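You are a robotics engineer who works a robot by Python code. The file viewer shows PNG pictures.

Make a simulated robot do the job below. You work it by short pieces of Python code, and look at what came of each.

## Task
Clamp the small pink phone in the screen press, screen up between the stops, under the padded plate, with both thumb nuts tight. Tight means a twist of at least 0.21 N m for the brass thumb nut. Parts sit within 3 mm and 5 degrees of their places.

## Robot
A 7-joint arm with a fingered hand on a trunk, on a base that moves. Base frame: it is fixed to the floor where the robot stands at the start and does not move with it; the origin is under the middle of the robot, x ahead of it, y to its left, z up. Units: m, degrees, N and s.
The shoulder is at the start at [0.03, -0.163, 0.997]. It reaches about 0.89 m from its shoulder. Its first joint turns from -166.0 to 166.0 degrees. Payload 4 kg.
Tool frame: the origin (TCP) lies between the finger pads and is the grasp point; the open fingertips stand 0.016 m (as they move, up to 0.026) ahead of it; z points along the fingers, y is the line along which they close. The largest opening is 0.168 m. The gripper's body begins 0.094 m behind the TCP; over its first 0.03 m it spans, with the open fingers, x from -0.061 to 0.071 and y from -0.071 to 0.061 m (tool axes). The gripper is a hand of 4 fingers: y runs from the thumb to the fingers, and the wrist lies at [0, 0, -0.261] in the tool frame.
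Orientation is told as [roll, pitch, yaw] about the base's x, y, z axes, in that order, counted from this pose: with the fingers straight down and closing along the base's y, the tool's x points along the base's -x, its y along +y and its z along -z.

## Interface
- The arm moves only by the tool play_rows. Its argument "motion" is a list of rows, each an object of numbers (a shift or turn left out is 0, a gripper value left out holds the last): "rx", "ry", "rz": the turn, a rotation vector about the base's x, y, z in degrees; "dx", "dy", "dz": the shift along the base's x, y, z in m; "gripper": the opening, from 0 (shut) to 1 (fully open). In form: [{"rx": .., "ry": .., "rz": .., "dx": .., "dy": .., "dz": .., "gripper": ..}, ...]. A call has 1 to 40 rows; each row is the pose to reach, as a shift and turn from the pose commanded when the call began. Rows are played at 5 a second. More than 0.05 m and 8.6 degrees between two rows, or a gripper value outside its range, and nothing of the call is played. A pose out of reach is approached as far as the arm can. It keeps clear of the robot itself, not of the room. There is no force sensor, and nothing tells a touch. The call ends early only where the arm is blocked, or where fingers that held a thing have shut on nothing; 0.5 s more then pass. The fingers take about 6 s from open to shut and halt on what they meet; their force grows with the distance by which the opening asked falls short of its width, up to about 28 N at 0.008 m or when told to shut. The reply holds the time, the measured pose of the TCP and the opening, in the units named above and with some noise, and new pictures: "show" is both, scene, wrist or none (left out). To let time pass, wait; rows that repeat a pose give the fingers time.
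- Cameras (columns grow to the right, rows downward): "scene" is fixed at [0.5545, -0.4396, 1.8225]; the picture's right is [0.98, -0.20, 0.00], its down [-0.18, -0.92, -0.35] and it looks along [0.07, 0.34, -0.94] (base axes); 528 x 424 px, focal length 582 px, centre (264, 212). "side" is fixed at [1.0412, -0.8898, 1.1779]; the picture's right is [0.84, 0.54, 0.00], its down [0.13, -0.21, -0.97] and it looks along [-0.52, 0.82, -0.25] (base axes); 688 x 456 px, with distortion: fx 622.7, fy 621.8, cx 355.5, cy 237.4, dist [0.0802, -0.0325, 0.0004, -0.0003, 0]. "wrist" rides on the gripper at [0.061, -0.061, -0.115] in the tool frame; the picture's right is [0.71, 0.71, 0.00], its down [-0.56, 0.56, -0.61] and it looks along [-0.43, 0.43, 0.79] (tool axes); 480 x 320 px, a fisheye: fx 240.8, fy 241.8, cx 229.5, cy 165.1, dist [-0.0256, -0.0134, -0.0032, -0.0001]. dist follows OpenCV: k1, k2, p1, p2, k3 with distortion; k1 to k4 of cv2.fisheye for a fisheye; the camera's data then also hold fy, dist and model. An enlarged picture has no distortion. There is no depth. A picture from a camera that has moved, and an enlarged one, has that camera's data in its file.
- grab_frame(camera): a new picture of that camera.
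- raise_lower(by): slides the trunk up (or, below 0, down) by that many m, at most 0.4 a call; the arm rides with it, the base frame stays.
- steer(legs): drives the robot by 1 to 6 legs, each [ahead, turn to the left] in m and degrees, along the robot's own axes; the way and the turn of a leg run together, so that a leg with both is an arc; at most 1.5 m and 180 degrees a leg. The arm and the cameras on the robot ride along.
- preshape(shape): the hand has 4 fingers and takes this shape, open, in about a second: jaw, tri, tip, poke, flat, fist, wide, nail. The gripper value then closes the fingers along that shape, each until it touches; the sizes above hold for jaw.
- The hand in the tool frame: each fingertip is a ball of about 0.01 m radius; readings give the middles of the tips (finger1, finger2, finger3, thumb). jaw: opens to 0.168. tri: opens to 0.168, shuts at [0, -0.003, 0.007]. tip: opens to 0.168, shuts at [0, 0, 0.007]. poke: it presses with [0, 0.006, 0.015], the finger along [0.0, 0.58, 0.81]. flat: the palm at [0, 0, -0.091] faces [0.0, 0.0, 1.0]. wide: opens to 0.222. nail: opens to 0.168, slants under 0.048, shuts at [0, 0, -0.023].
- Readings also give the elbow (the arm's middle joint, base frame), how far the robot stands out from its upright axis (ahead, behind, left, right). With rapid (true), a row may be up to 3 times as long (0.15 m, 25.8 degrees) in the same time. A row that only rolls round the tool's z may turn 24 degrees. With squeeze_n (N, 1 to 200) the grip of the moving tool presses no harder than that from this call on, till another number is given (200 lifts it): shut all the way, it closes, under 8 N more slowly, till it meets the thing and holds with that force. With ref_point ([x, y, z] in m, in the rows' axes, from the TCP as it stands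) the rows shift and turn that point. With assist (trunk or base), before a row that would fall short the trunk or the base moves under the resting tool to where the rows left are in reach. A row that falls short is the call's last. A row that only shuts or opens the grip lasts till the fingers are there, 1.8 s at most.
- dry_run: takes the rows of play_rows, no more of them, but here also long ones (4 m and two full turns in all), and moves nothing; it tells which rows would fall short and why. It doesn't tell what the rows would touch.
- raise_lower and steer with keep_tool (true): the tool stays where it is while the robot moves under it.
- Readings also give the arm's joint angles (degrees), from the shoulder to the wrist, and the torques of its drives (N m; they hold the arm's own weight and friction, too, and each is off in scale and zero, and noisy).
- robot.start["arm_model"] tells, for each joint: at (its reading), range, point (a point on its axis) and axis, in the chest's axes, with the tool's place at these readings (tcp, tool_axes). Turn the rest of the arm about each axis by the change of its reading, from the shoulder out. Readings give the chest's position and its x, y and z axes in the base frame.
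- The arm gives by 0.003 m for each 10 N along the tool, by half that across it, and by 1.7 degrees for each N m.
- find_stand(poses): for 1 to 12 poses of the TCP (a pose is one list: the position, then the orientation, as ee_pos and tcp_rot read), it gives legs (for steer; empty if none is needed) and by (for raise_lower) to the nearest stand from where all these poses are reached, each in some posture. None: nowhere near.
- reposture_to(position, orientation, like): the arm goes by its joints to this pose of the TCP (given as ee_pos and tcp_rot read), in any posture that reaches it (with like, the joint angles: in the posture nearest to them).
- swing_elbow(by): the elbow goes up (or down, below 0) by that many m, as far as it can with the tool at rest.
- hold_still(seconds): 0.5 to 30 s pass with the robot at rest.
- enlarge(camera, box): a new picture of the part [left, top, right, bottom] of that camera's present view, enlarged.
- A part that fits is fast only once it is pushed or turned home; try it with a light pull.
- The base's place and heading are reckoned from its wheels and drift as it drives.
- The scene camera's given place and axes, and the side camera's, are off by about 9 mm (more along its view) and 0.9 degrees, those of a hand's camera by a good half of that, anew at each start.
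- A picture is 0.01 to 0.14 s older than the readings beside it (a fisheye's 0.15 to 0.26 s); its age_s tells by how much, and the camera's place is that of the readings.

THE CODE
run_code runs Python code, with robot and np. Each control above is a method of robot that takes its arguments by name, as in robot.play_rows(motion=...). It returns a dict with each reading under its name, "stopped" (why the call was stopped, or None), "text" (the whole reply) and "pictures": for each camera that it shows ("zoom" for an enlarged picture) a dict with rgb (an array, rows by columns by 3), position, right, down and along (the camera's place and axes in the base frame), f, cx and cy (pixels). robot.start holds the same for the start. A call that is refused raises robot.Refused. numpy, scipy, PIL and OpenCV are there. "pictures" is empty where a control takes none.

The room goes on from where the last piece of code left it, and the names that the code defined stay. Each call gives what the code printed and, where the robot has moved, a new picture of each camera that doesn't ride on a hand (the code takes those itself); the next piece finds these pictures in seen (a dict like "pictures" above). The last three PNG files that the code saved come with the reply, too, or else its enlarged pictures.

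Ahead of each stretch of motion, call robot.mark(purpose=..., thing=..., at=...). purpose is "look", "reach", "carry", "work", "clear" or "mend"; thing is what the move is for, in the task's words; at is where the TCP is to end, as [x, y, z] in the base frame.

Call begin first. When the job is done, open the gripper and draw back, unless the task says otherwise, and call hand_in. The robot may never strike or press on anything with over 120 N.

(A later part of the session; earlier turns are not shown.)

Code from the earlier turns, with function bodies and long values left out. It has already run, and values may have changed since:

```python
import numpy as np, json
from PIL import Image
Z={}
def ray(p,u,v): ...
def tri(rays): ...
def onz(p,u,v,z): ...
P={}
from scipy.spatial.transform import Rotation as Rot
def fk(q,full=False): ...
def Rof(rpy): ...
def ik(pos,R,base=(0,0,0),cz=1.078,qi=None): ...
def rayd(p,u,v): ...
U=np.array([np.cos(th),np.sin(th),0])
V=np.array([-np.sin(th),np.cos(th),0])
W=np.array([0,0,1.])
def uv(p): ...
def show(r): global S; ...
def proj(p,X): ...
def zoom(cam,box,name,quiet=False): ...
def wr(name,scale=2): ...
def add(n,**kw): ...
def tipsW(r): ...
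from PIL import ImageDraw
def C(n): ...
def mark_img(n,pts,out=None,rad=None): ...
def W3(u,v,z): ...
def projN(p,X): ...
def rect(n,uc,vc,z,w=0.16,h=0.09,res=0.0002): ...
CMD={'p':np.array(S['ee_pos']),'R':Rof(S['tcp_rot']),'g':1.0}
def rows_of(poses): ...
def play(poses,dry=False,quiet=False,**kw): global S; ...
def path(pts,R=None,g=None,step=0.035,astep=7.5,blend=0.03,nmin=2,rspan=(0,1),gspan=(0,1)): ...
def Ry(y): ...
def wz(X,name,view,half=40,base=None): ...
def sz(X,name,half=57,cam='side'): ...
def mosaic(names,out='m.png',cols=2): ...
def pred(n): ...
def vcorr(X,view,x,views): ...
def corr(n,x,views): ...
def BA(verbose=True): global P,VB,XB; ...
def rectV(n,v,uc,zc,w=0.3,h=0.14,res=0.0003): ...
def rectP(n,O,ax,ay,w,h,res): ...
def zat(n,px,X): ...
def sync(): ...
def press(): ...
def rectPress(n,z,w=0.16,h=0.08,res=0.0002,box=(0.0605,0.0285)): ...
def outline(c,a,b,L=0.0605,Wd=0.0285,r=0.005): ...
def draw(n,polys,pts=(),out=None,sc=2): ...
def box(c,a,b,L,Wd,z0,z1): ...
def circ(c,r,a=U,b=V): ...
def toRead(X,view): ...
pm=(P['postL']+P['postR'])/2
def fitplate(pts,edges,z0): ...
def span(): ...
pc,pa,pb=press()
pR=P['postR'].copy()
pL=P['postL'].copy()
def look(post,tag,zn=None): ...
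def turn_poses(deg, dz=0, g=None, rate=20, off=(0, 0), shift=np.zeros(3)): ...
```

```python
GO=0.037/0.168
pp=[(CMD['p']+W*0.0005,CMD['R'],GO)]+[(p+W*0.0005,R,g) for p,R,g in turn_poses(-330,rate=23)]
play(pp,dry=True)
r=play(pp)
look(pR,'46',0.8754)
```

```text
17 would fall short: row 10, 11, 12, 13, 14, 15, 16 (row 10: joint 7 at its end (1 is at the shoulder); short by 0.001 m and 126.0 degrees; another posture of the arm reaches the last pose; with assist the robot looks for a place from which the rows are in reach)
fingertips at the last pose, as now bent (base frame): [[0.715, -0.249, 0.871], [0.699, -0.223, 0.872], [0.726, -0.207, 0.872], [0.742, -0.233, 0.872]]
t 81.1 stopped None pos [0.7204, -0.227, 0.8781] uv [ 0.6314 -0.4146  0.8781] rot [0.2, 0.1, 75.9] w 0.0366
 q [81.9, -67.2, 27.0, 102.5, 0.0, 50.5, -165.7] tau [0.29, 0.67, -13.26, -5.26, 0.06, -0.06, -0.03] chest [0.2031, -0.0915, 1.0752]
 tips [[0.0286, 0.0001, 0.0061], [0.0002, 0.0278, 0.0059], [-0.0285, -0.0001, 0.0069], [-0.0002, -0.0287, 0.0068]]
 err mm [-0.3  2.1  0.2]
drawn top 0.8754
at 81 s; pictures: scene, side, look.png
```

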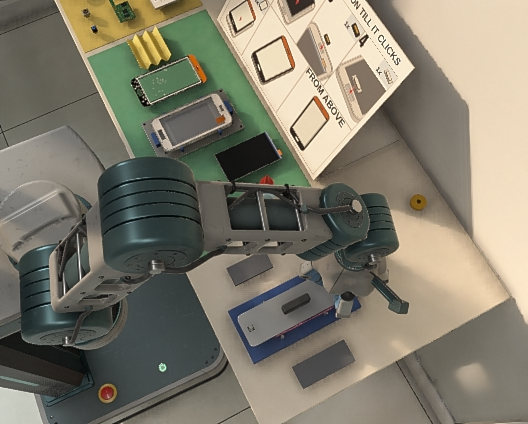

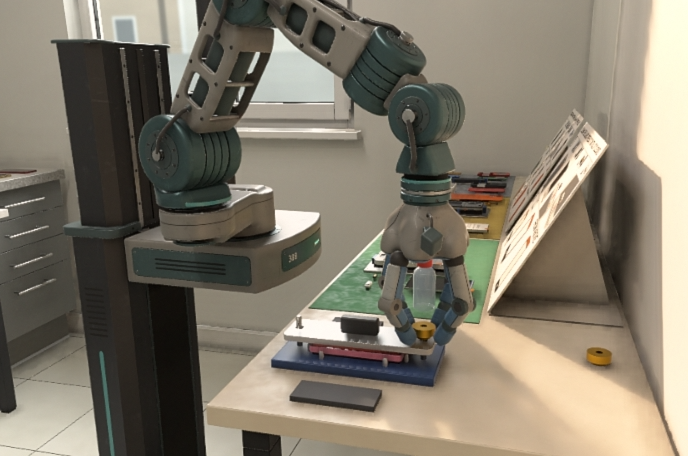

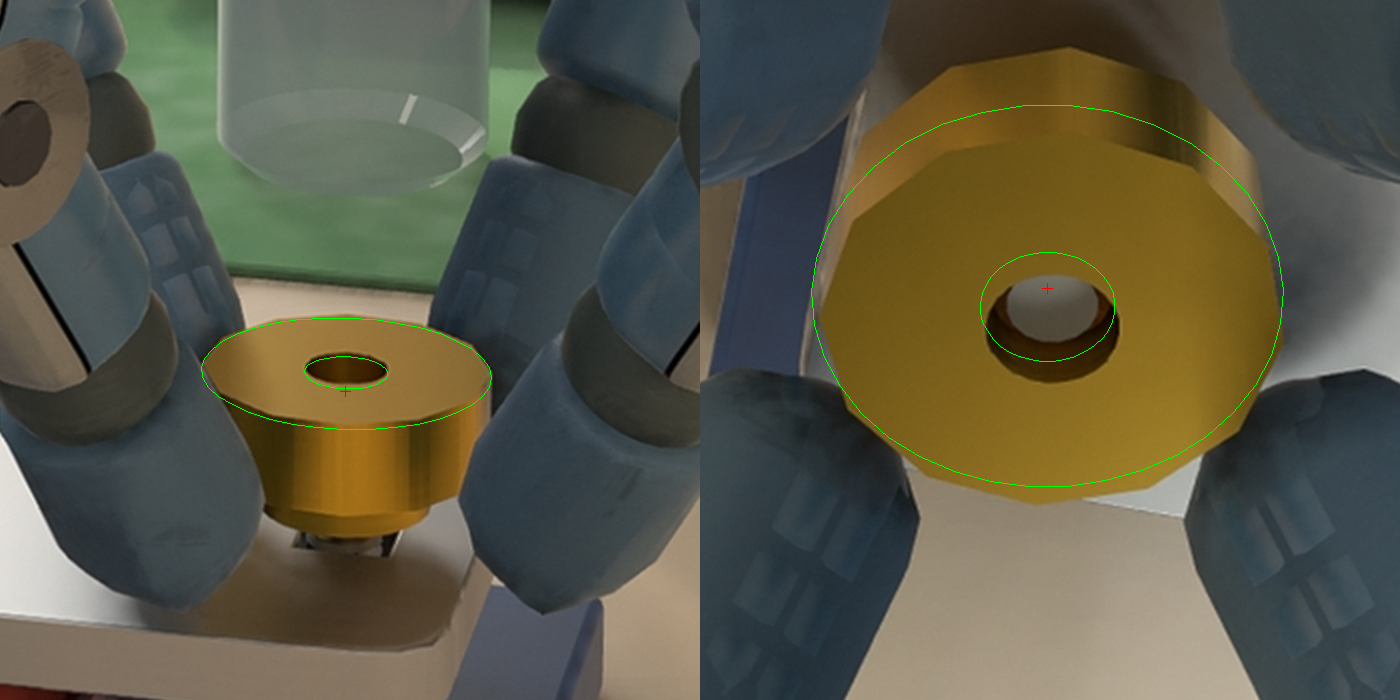

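```python
def in_tool(n,px,ztool):
    p=corr(dict(Z[n]),XB,VB);o,d=ray(p,*px);R=Rof(S['tcp_rot']);o=R.T@(o-np.array(S['ee_pos']));d=R.T@d
    X=o+d*(ztool-o[2])/d[2];return X,R@np.r_[X[:2],0]
Xt,dw=in_tool('w46',(241,229),0.0019);print(Xt.round(4),uv(dw)*1000)
def brief(tag): print(tag,'t',S['time_s'],S['stopped'],'uv',uv(np.array(S['ee_pos'])),'yaw',S['tcp_rot'][2],'q7',S['joint angles'][6],'tau',S['joint torques'][2:],'span',np.round(span(),4),'chest',S['chest position'][2])
def grip(shift=np.zeros(3),sq=8): 
    return play([(CMD['p']+shift,CMD['R'],None)]*int(np.linalg.norm(shift)>0)+[(CMD['p']+shift,CMD['R'],0.0)],quiet=True,squeeze_n=sq)
def stroke(deg=330,shift=np.zeros(3),rate=23):
    r=play(turn_poses(deg,dz=-0.00125*deg/360,rate=rate,shift=shift),quiet=True);brief('turn');assert r['stopped'] is None
def back(deg=330,shift=np.zeros(3)):
    r=play([(CMD['p'],CMD['R'],GO)]+turn_poses(-deg,rate=23,shift=shift),quiet=True);brief('back');assert r['stopped'] is None
grip(dw*0.7+W*0.0012);brief('grip')
for i in range(3):
    if i: grip();brief('grip')
    stroke()
    if abs(S['joint torques'][6])>0.12: break
    back()
look(pR,'47',0.8724)
```

```text
[-0.0002  0.0018  0.0019] [-1.4  1.1  0. ]
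grip t 82.7 None uv [ 0.6296 -0.4152  0.8795] yaw 76.0 q7 -165.8 tau [-13.11, -4.79, -0.03, 0.47, 0.02] span [0.0418 0.0402] chest 1.0752
turn t 86.3 None uv [ 0.6309 -0.4155  0.8764] yaw 106.0 q7 157.9 tau [-10.55, -4.71, 0.09, 0.35, 0.06] span [0.0418 0.0402] chest 1.0754
back t 90.7 None uv [ 0.6306 -0.4158  0.8768] yaw 75.9 q7 -165.6 tau [-13.28, -5.69, 0.03, 0.03, 0.02] span [0.0557 0.0559] chest 1.0753
grip t 92.2 None uv [ 0.6306 -0.4158  0.8766] yaw 75.9 q7 -165.6 tau [-13.65, -5.61, 0.06, -0.03, -0.02] span [0.0436 0.0427] chest 1.0753
turn t 95.9 None uv [ 0.6302 -0.4163  0.877 ] yaw 105.7 q7 158.9 tau [-11.29, -4.57, -0.55, 0.67, 0.01] span [0.0436 0.0427] chest 1.0754
back t 100.4 None uv [ 0.6295 -0.4143  0.8768] yaw 75.9 q7 -165.3 tau [-13.63, -5.25, -0.04, -0.08, 0.06] span [0.0572 0.055 ] chest 1.0756
grip t 101.6 None uv [ 0.6296 -0.4146  0.8766] yaw 75.7 q7 -165.1 tau [-13.46, -5.4, -0.12, 0.04, 0.04] span [0.0442 0.0439] chest 1.0756
turn t 105.3 None uv [ 0.6299 -0.4155  0.8762] yaw 105.7 q7 159.3 tau [-11.06, -5.44, -0.43, -0.21, -0.02] span [0.0442 0.0444] chest 1.0753
back t 109.8 None uv [ 0.6292 -0.4142  0.8762] yaw 76.3 q7 -165.8 tau [-13.36, -5.11, 0.04, -0.15, 0.05] span [0.0558 0.0563] chest 1.0758
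drawn top 0.8724
at 110 s; pictures: scene, side, look.png
```

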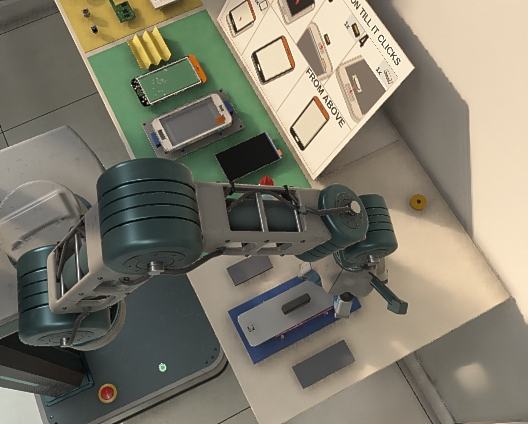

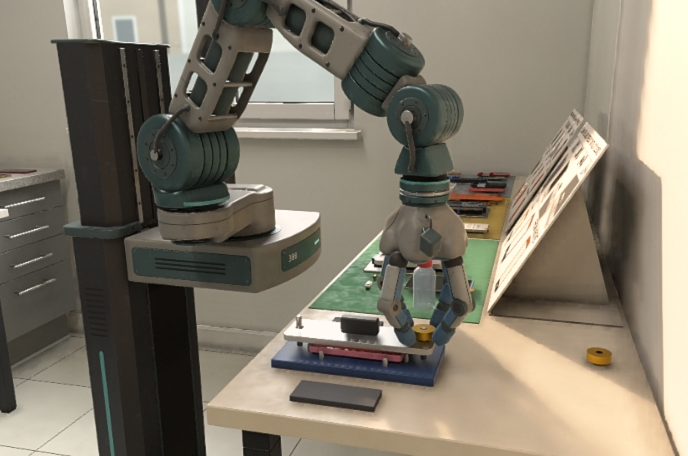

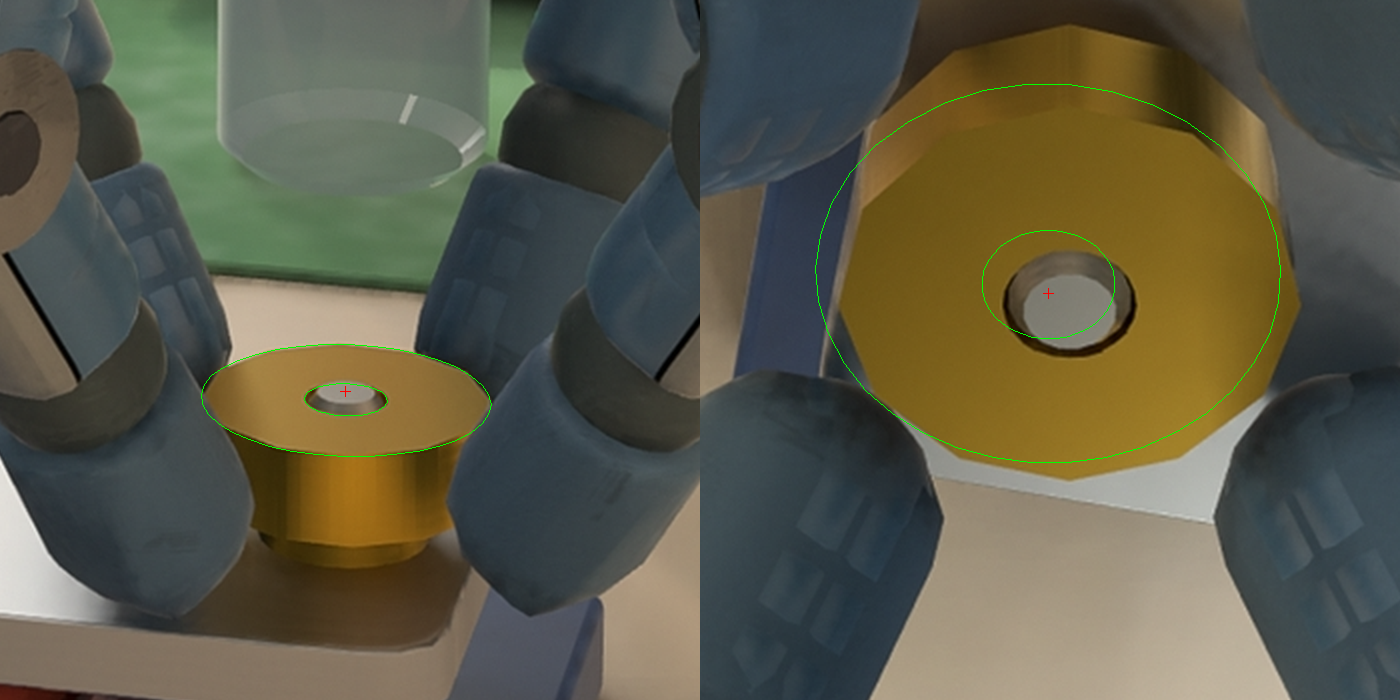

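```python
Xt,dw=in_tool('w47',(250,217),0.0035);print(Xt.round(4),uv(dw)*1000)
grip(dw*0.4);brief('grip')
stroke()
if abs(S['joint torques'][6])<0.1:
    back(shift=W*0.0004)
    grip();brief('grip')
    stroke(90)
look(pR,'48',0.8709)
```

```text
[-0.0003  0.0006  0.0035] [-0.4  0.6  0. ]
grip t 111.2 None uv [ 0.6296 -0.4146  0.8763] yaw 76.0 q7 -165.6 tau [-13.43, -5.04, 0.06, 0.34, 0.05] span [0.042  0.0416] chest 1.0758
turn t 114.8 None uv [ 0.6292 -0.4147  0.8757] yaw 105.7 q7 159.5 tau [-11.41, -4.57, -0.49, -0.04, 0.05] span [0.042  0.0405] chest 1.076
back t 119.3 None uv [ 0.6294 -0.4147  0.8765] yaw 76.0 q7 -165.4 tau [-13.37, -5.08, 0.0, -0.1, 0.07] span [0.0566 0.0549] chest 1.076
grip t 120.9 None uv [ 0.6302 -0.4156  0.8766] yaw 75.7 q7 -165.1 tau [-13.73, -5.23, -0.16, 0.3, -0.04] span [0.0429 0.042 ] chest 1.076
turn t 122.5 None uv [ 0.6305 -0.4145  0.8752] yaw -14.3 q7 -75.6 tau [-12.91, -4.58, -0.24, 1.01, 0.06] span [0.0431 0.042 ] chest 1.0764
drawn top 0.8709
at 122 s; pictures: scene, side, look.png
```

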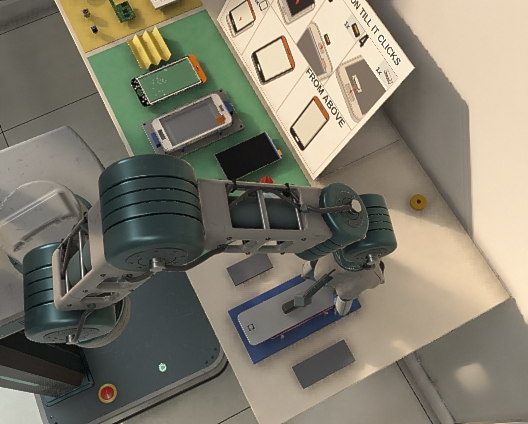

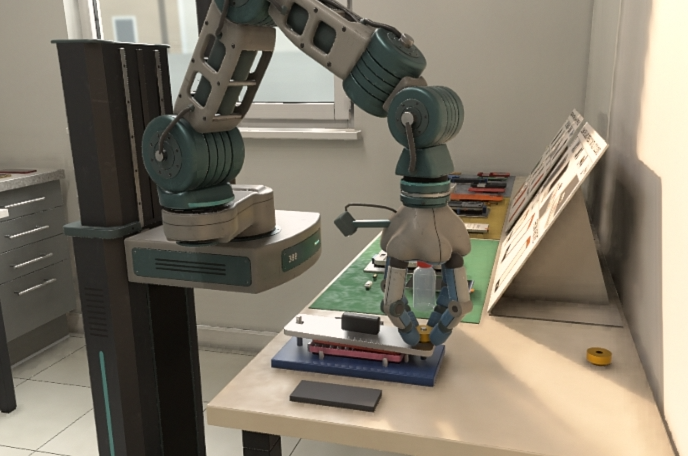

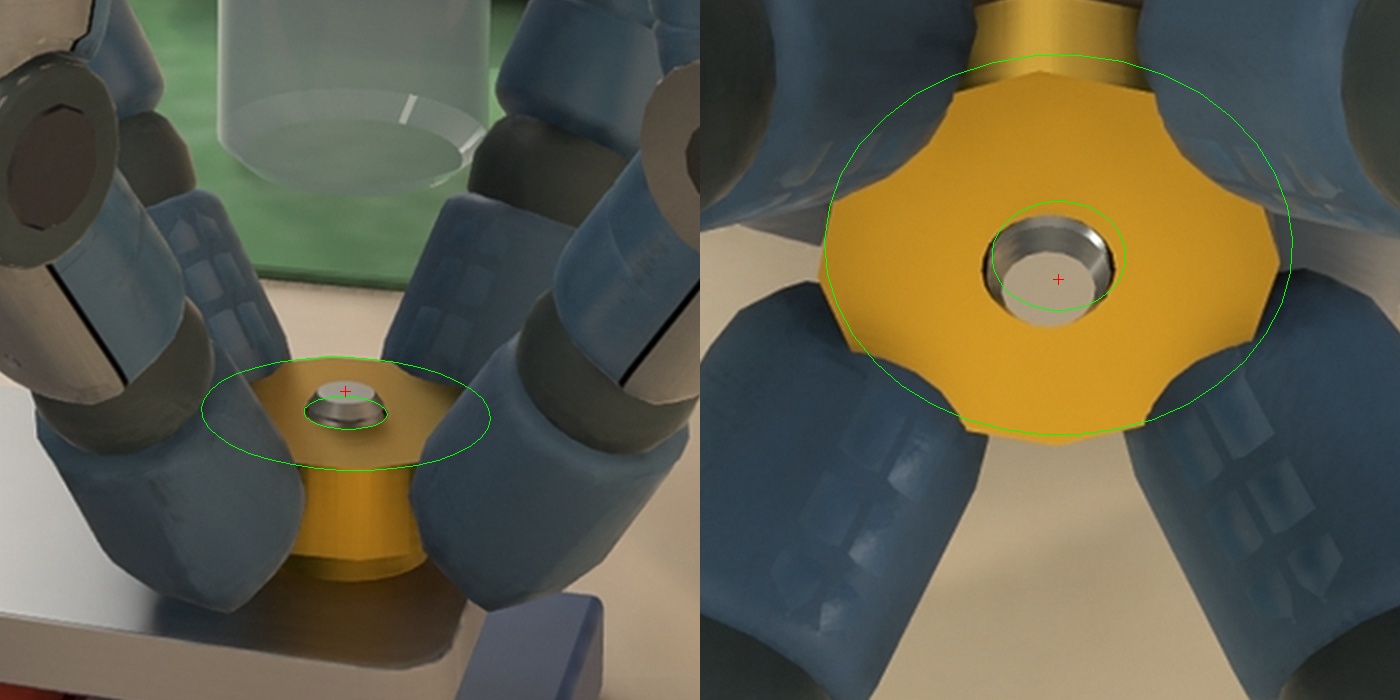

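```python
zoom('side',[275,285,455,400],'d49',True)
c=pm.copy();c[2]=0.8565
draw('d49',[outline(c,pa,pb,0.0975,0.028,0.008)])
sz(pR-W*0.012,'d50');print(S['fingertips'])
```

```text
[[0.0215, 0.0, 0.0057], [0.0, 0.0204, 0.0072], [-0.0216, -0.0003, 0.0049], [-0.0003, -0.0216, 0.0062]]
at 122 s; pictures: d49.png, d49o.png, d50.png
```

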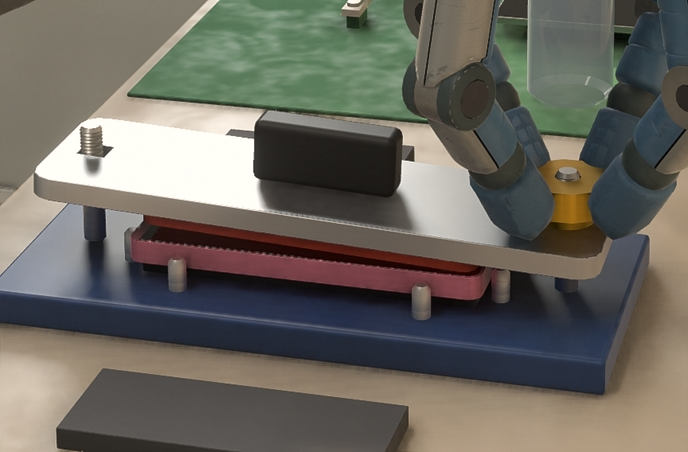

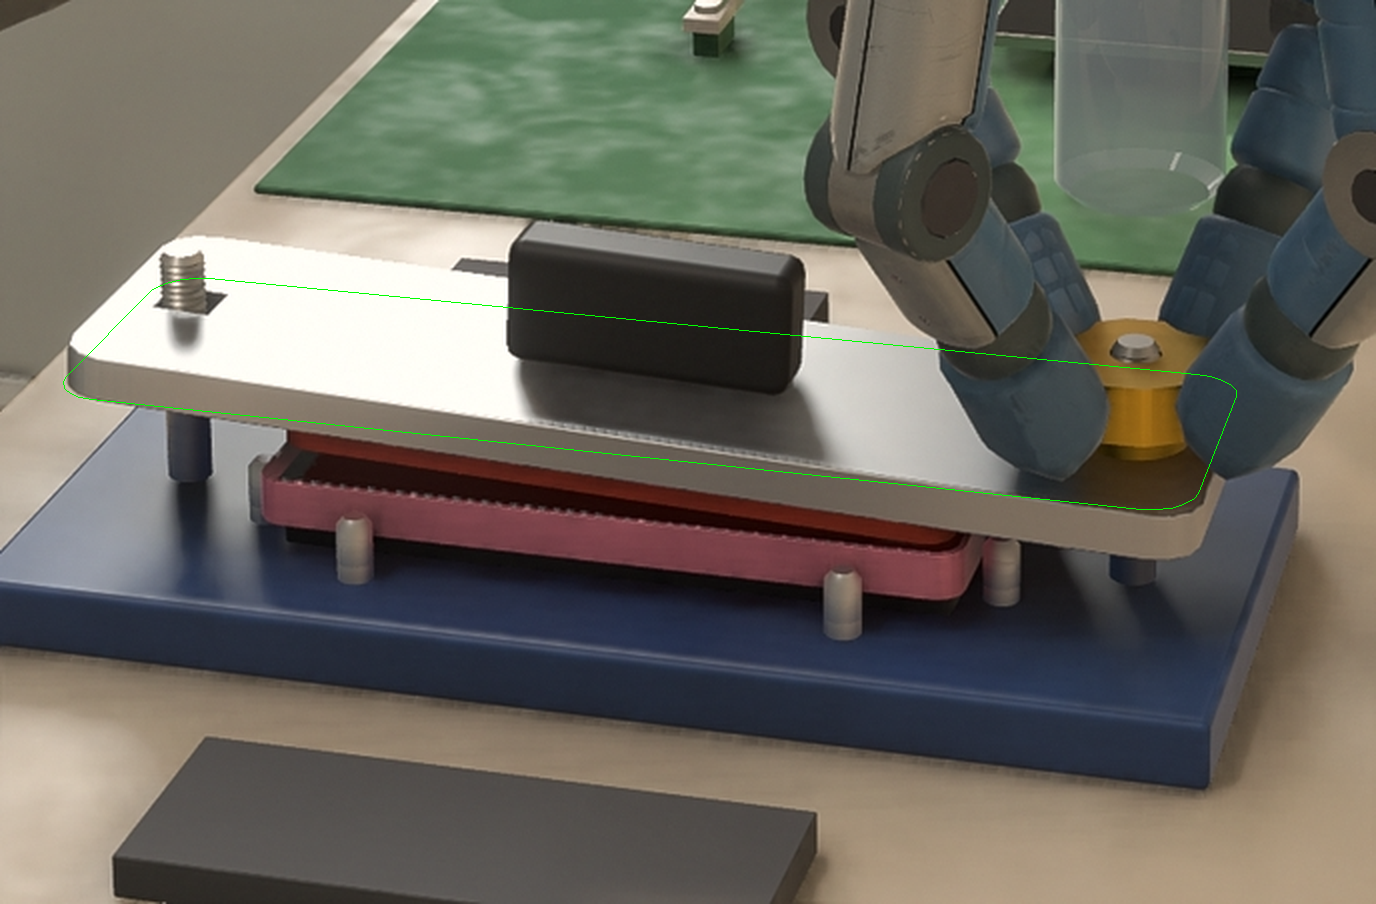

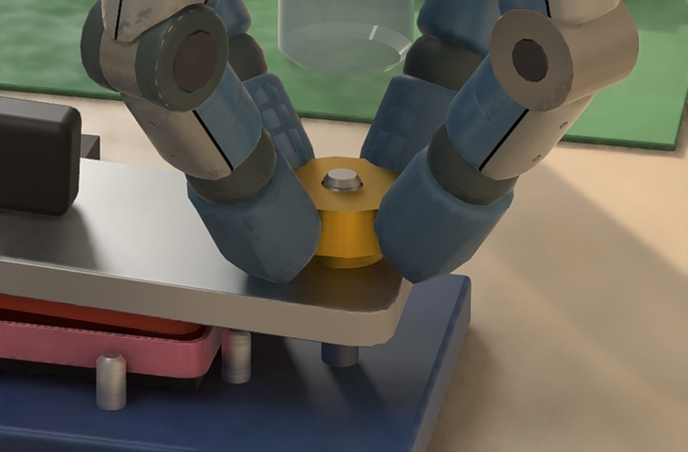

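```python
x,e=tri([ray(C('d10'),557,266),ray(C('s8'),403,227)]);print('wall shadow corner',uv(x),e)
print('rear edge',uv(onz(C('s7'),475,52,0.8205)),uv(onz(C('s2'),310,0,0.8205)),uv(onz(C('d9'),584,450,0.8205)),uv(onz(C('d9'),483,165,0.8205)))
print('shadow line',[uv(onz(C('s8'),405,400,z)) for z in (0.9,0.95)],[ (uv(x),e) for x,e in [tri([ray(C('d9'),562,368),ray(C('s2'),446,196)])]])
for z in (0.06,0.08,0.1): print('skirt top',uv(onz(C('s7'),193,213,z)),uv(onz(C('s7'),316,421,z)))
print('card corner',uv(tri([ray(C('s8'),288,143),ray(C('d10'),440,193)])[0]),'nutF',uv(P['nutF']))
zoom('side',[300,40,560,360],'d51',True)
pg=np.array(S['ee_pos']);vd=pg-C('d51')['position'];vd[2]=0;vd/=np.linalg.norm(vd);rt=np.cross(vd,W);print('view az',np.degrees(np.arctan2(vd[1],vd[0])))
im=Image.fromarray(rectP('d51',pg+W*0.15,rt,W,0.3,0.4,0.0004));d=ImageDraw.Draw(im)
for s_ in(-0.06,-0.05,0,0.05,0.06): d.line([375+s_/0.0004,0,375+s_/0.0004,1000],fill='lime')
im.save('r.png')
```

```text
wall shadow corner [ 0.8976 -0.2938  1.0524] [np.float64(0.00037279570073046496), np.float64(0.0003727957007302044)]
rear edge [ 0.8957 -0.5641  0.8205] [ 0.8925 -0.2648  0.8205] [ 0.8961 -0.5364  0.8205] [ 0.8866 -0.201   0.8205]
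shadow line [array([ 0.9052, -0.3758,  0.9   ]), array([ 0.8783, -0.3866,  0.95  ])] [(array([ 0.9025, -0.4426,  0.8091]), [np.float64(0.0009901239769458583), np.float64(0.0009901239769460606)])]
skirt top [ 0.9144 -0.5668  0.06  ] [ 0.9178 -0.7886  0.06  ]
skirt top [ 0.9087 -0.5669  0.08  ] [ 0.9121 -0.7862  0.08  ]
skirt top [ 0.9029 -0.567   0.1   ] [ 0.9063 -0.7838  0.1   ]
card corner [ 0.8421 -0.2109  1.0827] nutF [ 0.8413 -0.3418  0.8347]
view az 116.52809902453711
at 122 s; pictures: d51.png, r.png
```

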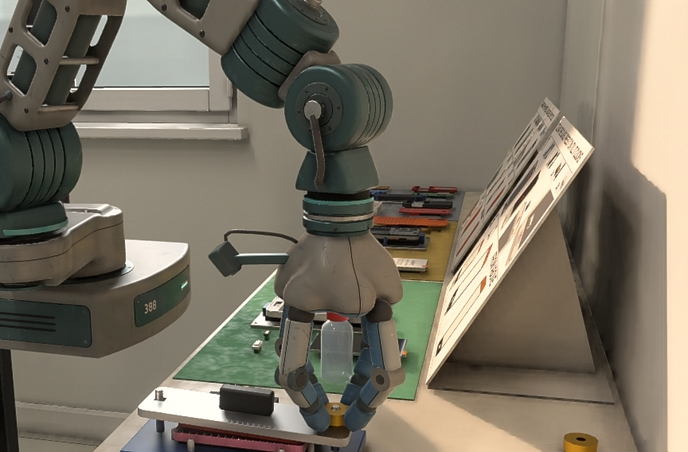

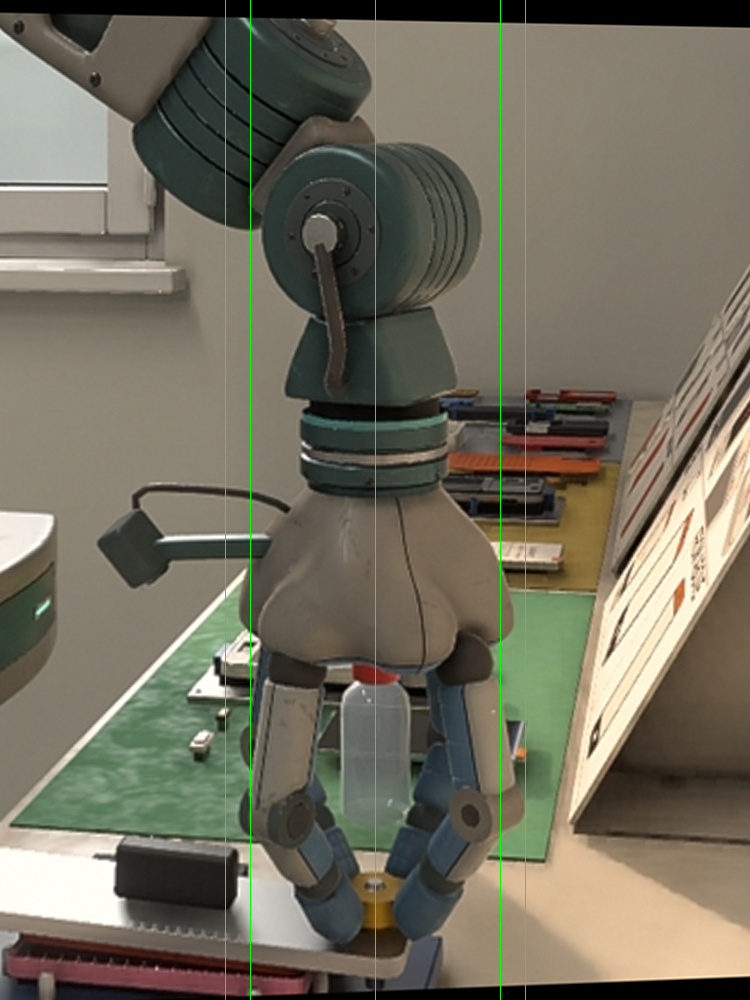

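```python
cR=CMD['p'].copy();print('cmd at post R',uv(cR))
robot.mark(purpose='clear',thing='brass thumb nut',at=list(map(float,CMD['p']+W*0.035)))
r=play([(CMD['p']+W*0.0008,CMD['R'],None),(CMD['p']+W*0.0016,CMD['R'],None),(CMD['p']+W*0.0016,CMD['R'],GO)],quiet=True);brief('open')
nf=P['nutF']-U*0.008;nf[2]=0.8385
robot.mark(purpose='reach',thing='brass thumb nut',at=list(map(float,nf)))
a=CMD['p']+W*0.04;b=nf-U*0.02;b[2]=0.905
pp=path([a,b,nf-U*0.007+W*0.026],Ry(62),g=0.046/0.168,step=0.03,gspan=(0.25,0.6),rspan=(0.05,0.7),blend=0.03)
r=play(pp,quiet=True)
show(robot.hold_still(seconds=0.5));print((np.array(S['ee_pos'])-CMD['p'])*1000)
T=tipsW(S)
wz(P['nutF'],'w52','v52',half=70);zoom('side',[500,200,688,390],'d52',True)
draw('w52',[circ(P['nutF'],0.015)],[P['nutF']]+T)
zoom('side',[275,285,455,400],'d53',True);draw('d53',[outline(c,pa,pb,0.0975,0.028,0.008)],out='d53')
```

```text
cmd at post R [ 0.6299 -0.4157  0.8746]
open t 123.9 None uv [ 0.6295 -0.415   0.879 ] yaw -14.3 q7 -75.9 tau [-12.39, -5.44, 0.0, 0.04, -0.01] span [0.0558 0.055 ] chest 1.0764
t 129.0 stopped None pos [0.8881, -0.102, 0.8669] uv [ 0.8268 -0.34    0.8669] rot [0.1, 0.1, 62.0] w 0.0443
 q [53.6, -47.8, 51.5, 62.7, 0.3, 65.8, -143.2] tau [0.39, 0.37, -17.33, -6.09, 0.05, -0.01, 0.03] chest [0.2018, -0.0911, 1.0758]
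 tips [[0.0329, 0.0002, 0.0069], [0.0001, 0.0326, 0.0073], [-0.0321, -0.0004, 0.0072], [0.0003, -0.0315, 0.0066]]
[-0.01191432  1.87628494  2.4       ]
at 129 s; pictures: scene, side, d52.png, w52o.png, d53.png
```

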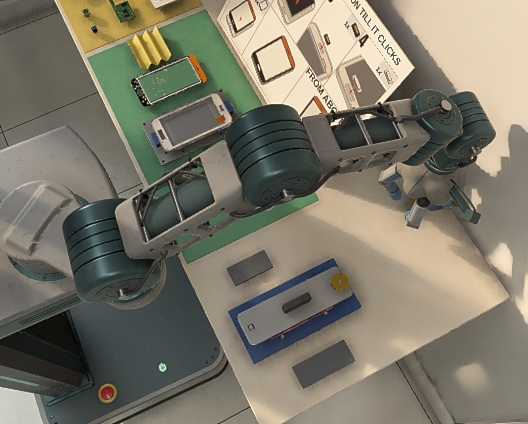

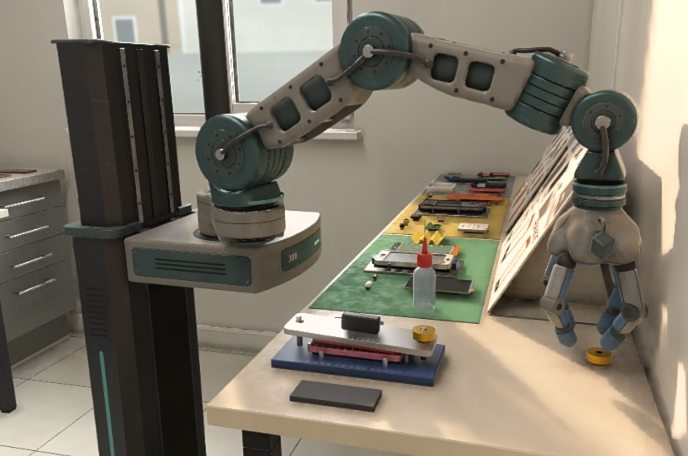

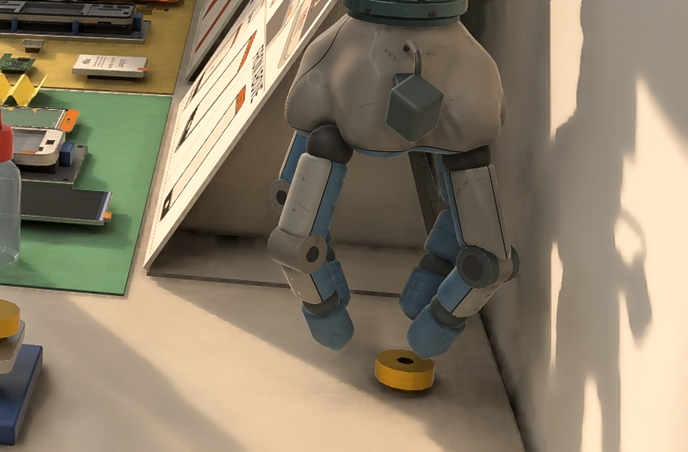

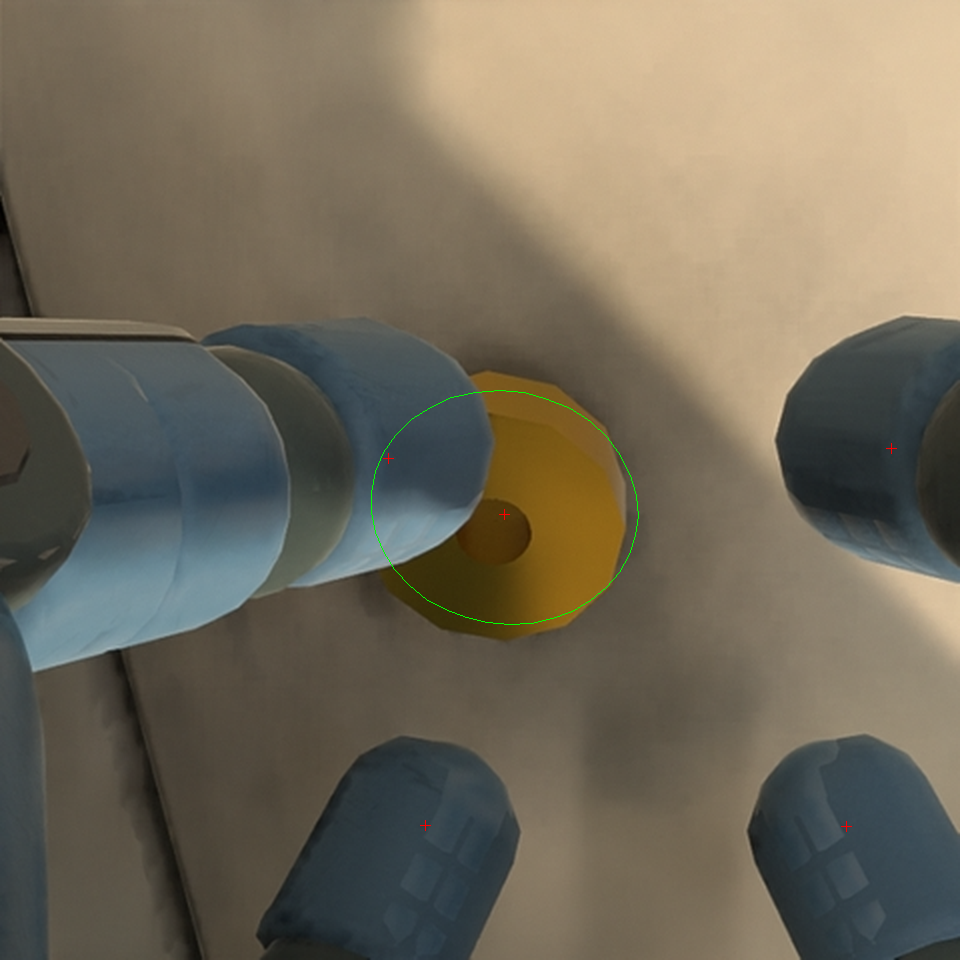

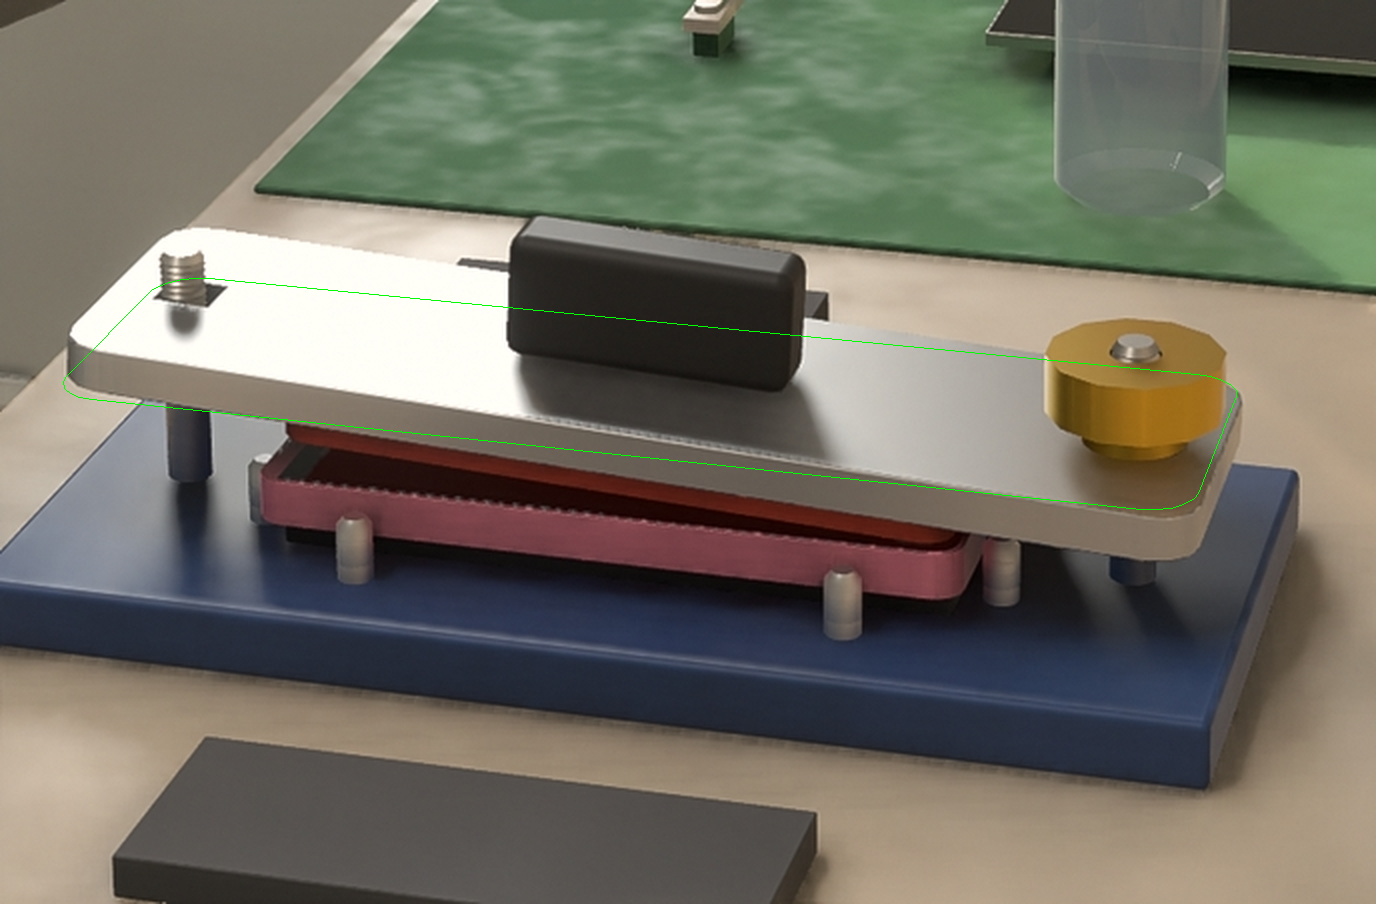

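```python
sz(pR-W*0.012-U*0.015,'d54');sz(pL-W*0.012+U*0.015,'d55')
vd=pR-C('d54')['position'];vd[2]=0;vd/=np.linalg.norm(vd);rt=np.cross(vd,W)
n=pR.copy();n[2]=0.8709
def tilted(deg,piv=0.056):
    R=Rot.from_rotvec(pb*deg,degrees=True).as_matrix();o=pm+pa*piv;o[2]=0.8455
    return lambda X:o+R@(X-o)
tf=tilted(3.3)
pl=[[tf(X) for X in outline(c,pa,pb,0.0975,0.028,0.008)],circ(n,0.015),circ(n-W*0.015,0.009),[tf(X) for X in circ(np.r_[pR[:2],0.8565],0.012)]]
draw('d54',pl)
im=Image.fromarray(Z['d54']['rgb']).crop((280,140,520,360)).resize((960,880),Image.LANCZOS);im.save('crop.png')
print('collar bottom z',[zat('d53',(1135/2,461/2),pR-vd*r_) for r_ in (0.009,)], 'plate at collar edge',tf(np.r_[(pR-pa*0.009)[:2],0.8565])[2])
```

```text
collar bottom z [np.float64(0.8558970769650238)] plate at collar edge 0.8554067119291858
at 129 s; pictures: d55.png, d54o.png, crop.png
```

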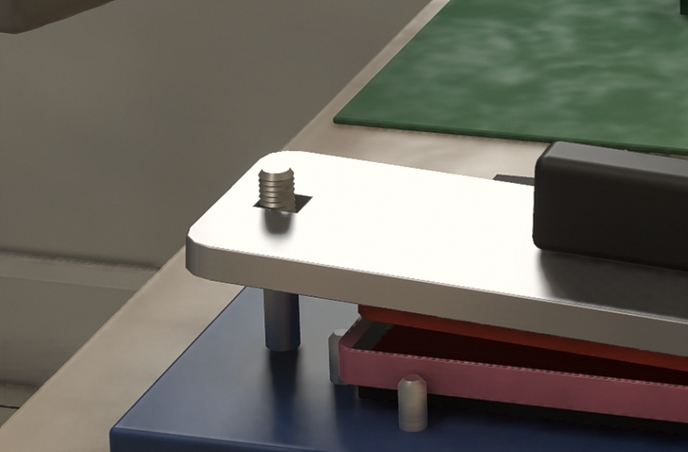

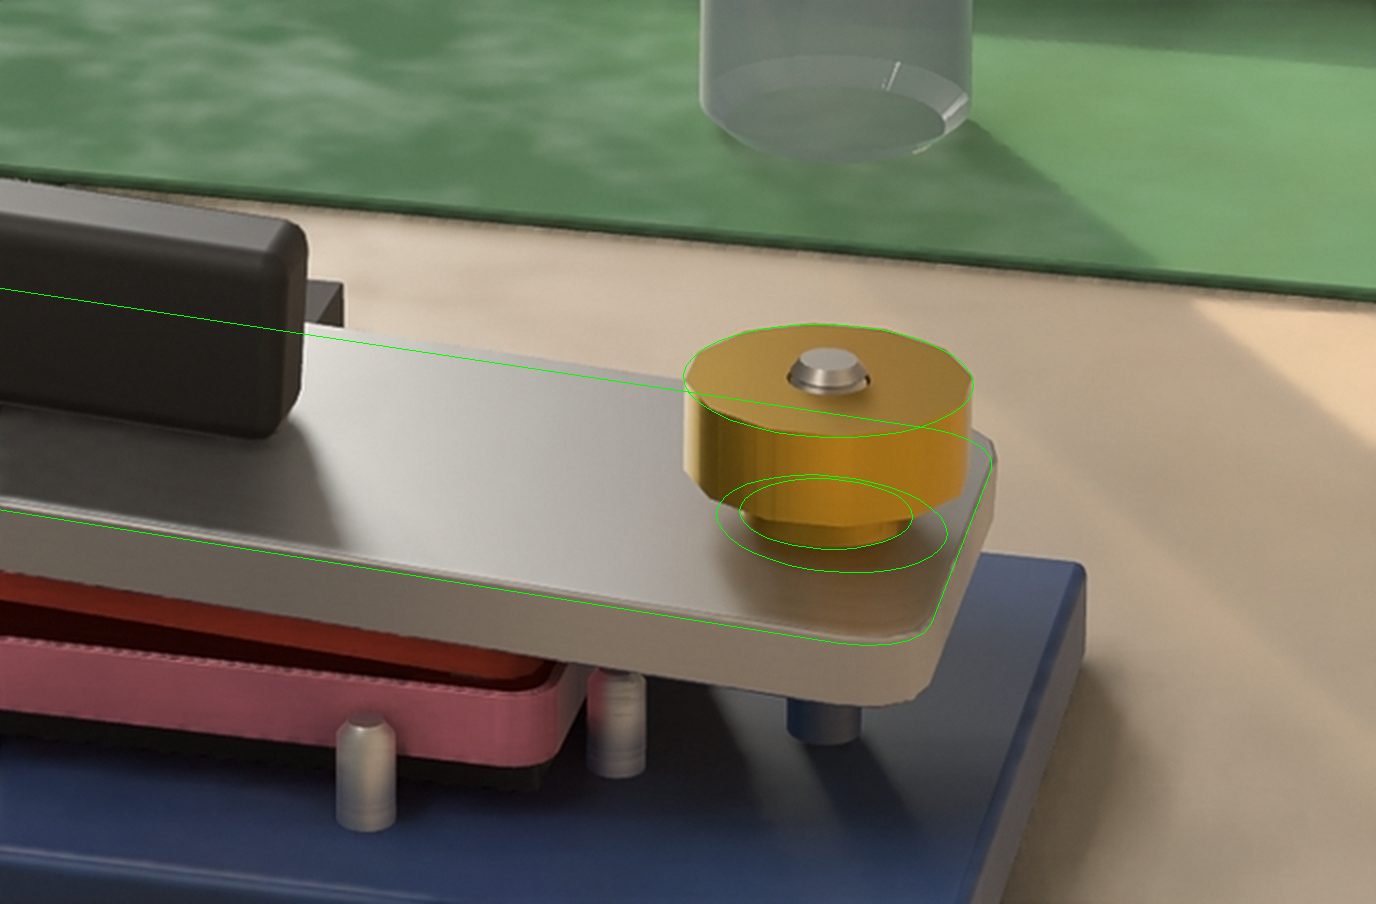

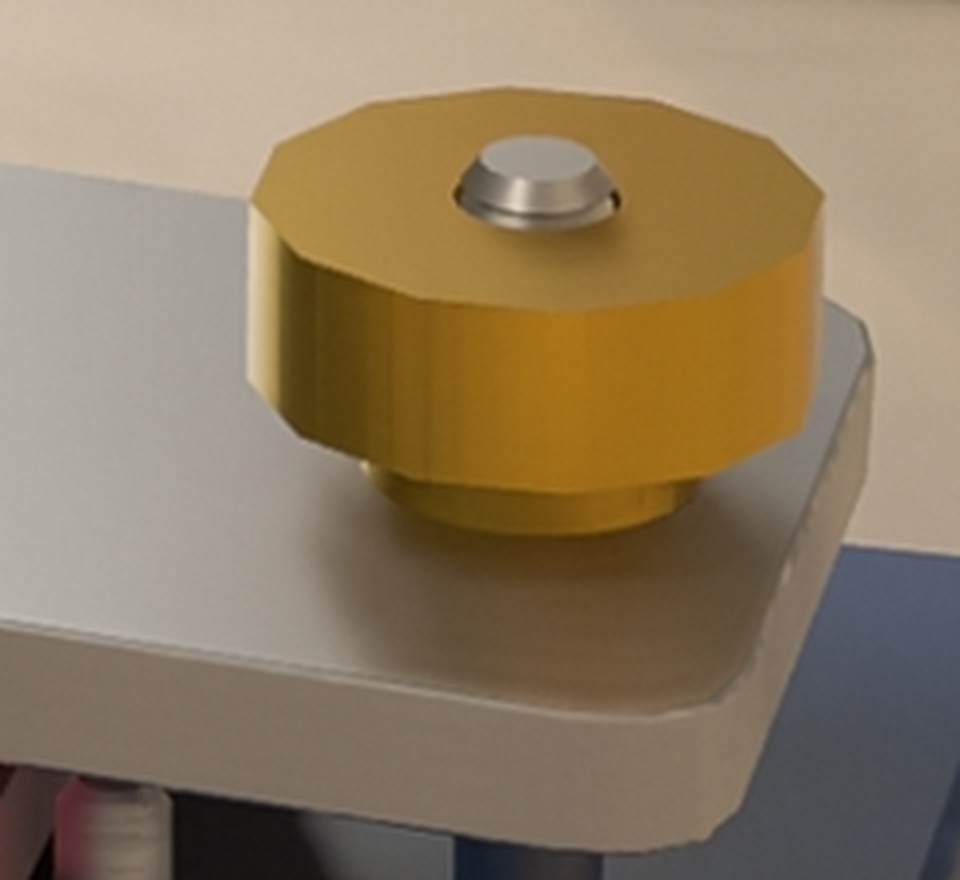

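```python
def ypath(pts,dyaw,g=None,step=0.03,astep=22,rspan=(0,1),gspan=(0,1),blend=0.03):
    for n in range(3,41):
        t=np.arange(n+1)/n;e=0.35*t+0.65*(1-np.cos(np.pi*t))/2
        er=np.clip((t-rspan[0])/(rspan[1]-rspan[0]),0,1);er=0.6*er+0.4*(1-np.cos(np.pi*er))/2
        pp=path(pts,g=g,step=step,nmin=n,gspan=gspan,blend=blend)
        if len(pp)==n and np.diff(er).max()*abs(dyaw)<=astep: break
    return [(p,Rot.from_rotvec(W*dyaw*er[i+1],degrees=True).as_matrix()@CMD['R'],g_) for i,(p,R,g_) in enumerate(pp)]
tR=W3(0.6304,-0.4155,0.8762)
robot.mark(purpose='mend',thing='brass thumb nut',at=list(map(float,tR)))
a=CMD['p']-U*0.04;a[2]=0.905
pp=ypath([a,tR+W*0.036,tR+W*0.022],-286.3,g=0.040/0.168,rspan=(0.22,1))
print(len(pp))
r=play(pp)
e=np.array(S['ee_pos'])-CMD['p']
assert np.linalg.norm(e[:2])<0.003
r=play(path([tR-np.r_[e[:2],0]*0.5],step=0.008))
look(pR,'56',0.8709)
```

```text
21
Traceback (most recent call last):
  File "code64", line 14, in <module>
    r=play(pp)
  File "code15", line 17, in play
    r=robot.play_rows(motion=rows,**kw)
Refused: row 6 steps farther than a row can; nothing moved
at 129 s; pictures: scene, side
```

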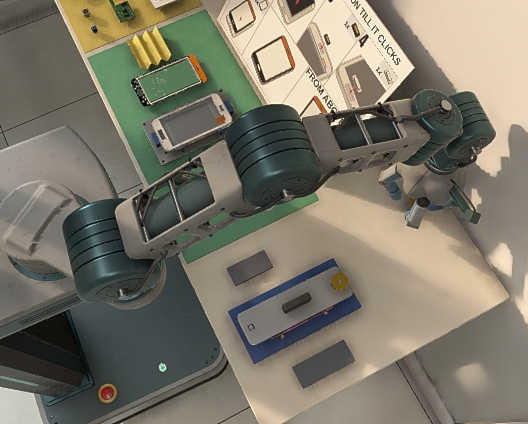

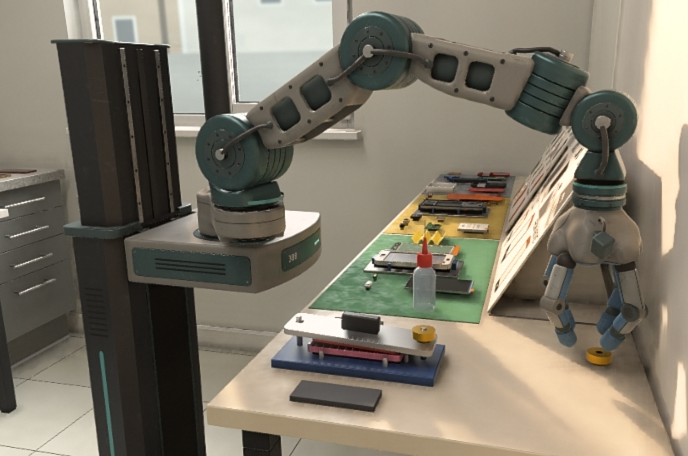

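```python
pp=ypath([a,tR+W*0.036,tR+W*0.022],-286.3,g=0.040/0.168,rspan=(0.24,1),astep=20)
print(len(pp))
r=play(pp,rapid=True)
e=np.array(S['ee_pos'])-CMD['p']
assert r['stopped'] is None and np.linalg.norm(e[:2])<0.003
r=play(path([tR-np.r_[e[:2],0]*0.5],step=0.008))
look(pR,'56',0.8709)
```

```text
24
t 134.9 stopped None pos [0.7196, -0.2259, 0.8998] uv [ 0.6309 -0.4133  0.8998] rot [-0.1, 0.0, 135.5] w 0.0394
 q [61.8, -42.0, 15.6, 115.2, -0.2, 49.1, 129.6] tau [0.1, 0.51, -10.82, -5.14, 0.02, -0.12, -0.02] chest [0.2019, -0.0912, 1.0758]
 tips [[0.0299, -0.0005, 0.0076], [0.0, 0.0297, 0.006], [-0.0287, 0.0001, 0.0069], [0.0006, -0.0293, 0.007]]
 err mm [-0.1  2.3  1.6]
t 136.1 stopped None pos [0.719, -0.2291, 0.8762] uv [ 0.6295 -0.4162  0.8762] rot [-0.2, 0.0, 135.5] w 0.0394
 q [61.7, -41.6, 18.4, 116.5, -0.2, 45.0, 129.3] tau [-0.11, 0.31, -11.37, -4.91, 0.06, -0.03, 0.01] chest [0.2019, -0.0912, 1.0758]
 tips [[0.0299, -0.0005, 0.0076], [0.0, 0.0297, 0.006], [-0.0287, 0.0001, 0.0069], [0.0006, -0.0293, 0.007]]
 err mm [-0.8  0.2  0. ]
drawn top 0.8709
at 136 s; pictures: scene, side, look.png
```

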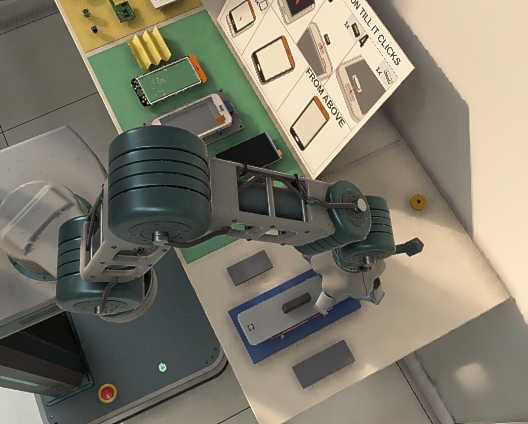

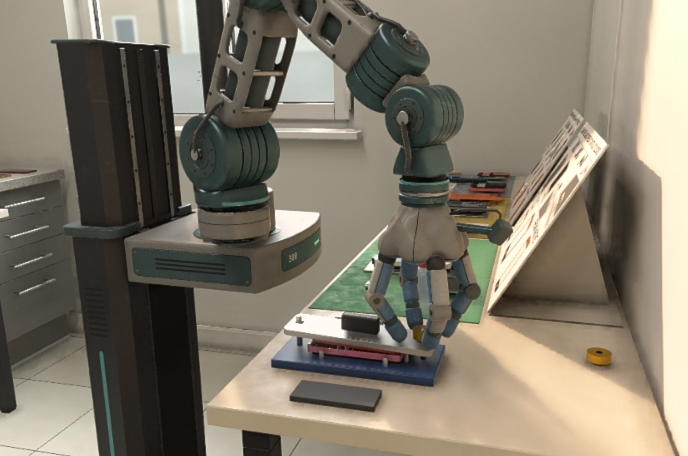

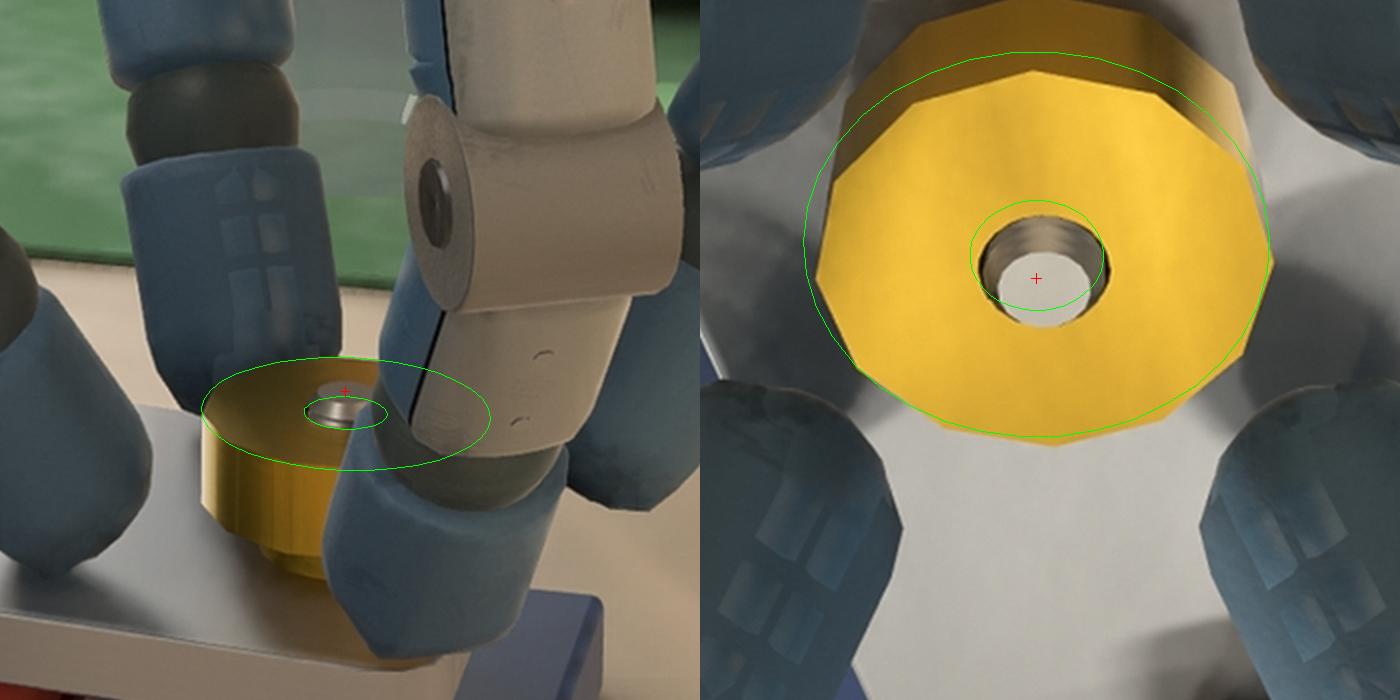

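```python
grip();brief('grip')
stroke(-210)
def plate_look(tag):
    sz(pL-W*0.012+U*0.03,'d'+tag+'a');sz(pR-W*0.012-U*0.03,'d'+tag+'b')
    c=pm.copy();c[2]=0.8567
    for n in('a','b'): draw('d'+tag+n,[outline(c,pa,pb,0.0975,0.028,0.008)],out='d'+tag+n)
plate_look('57')
```

```text
grip t 137.5 None uv [ 0.6294 -0.4159  0.8759] yaw 135.5 q7 129.4 tau [-11.52, -5.5, 0.15, -0.08, -0.02] span [0.0442 0.0434] chest 1.0758
turn t 140.2 None uv [ 0.6313 -0.415   0.8753] yaw -14.0 q7 -76.4 tau [-12.44, -3.44, 0.25, 1.36, -0.07] span [0.0427 0.0435] chest 1.0746
at 140 s; pictures: scene, side, d57a.png, d57b.png
```

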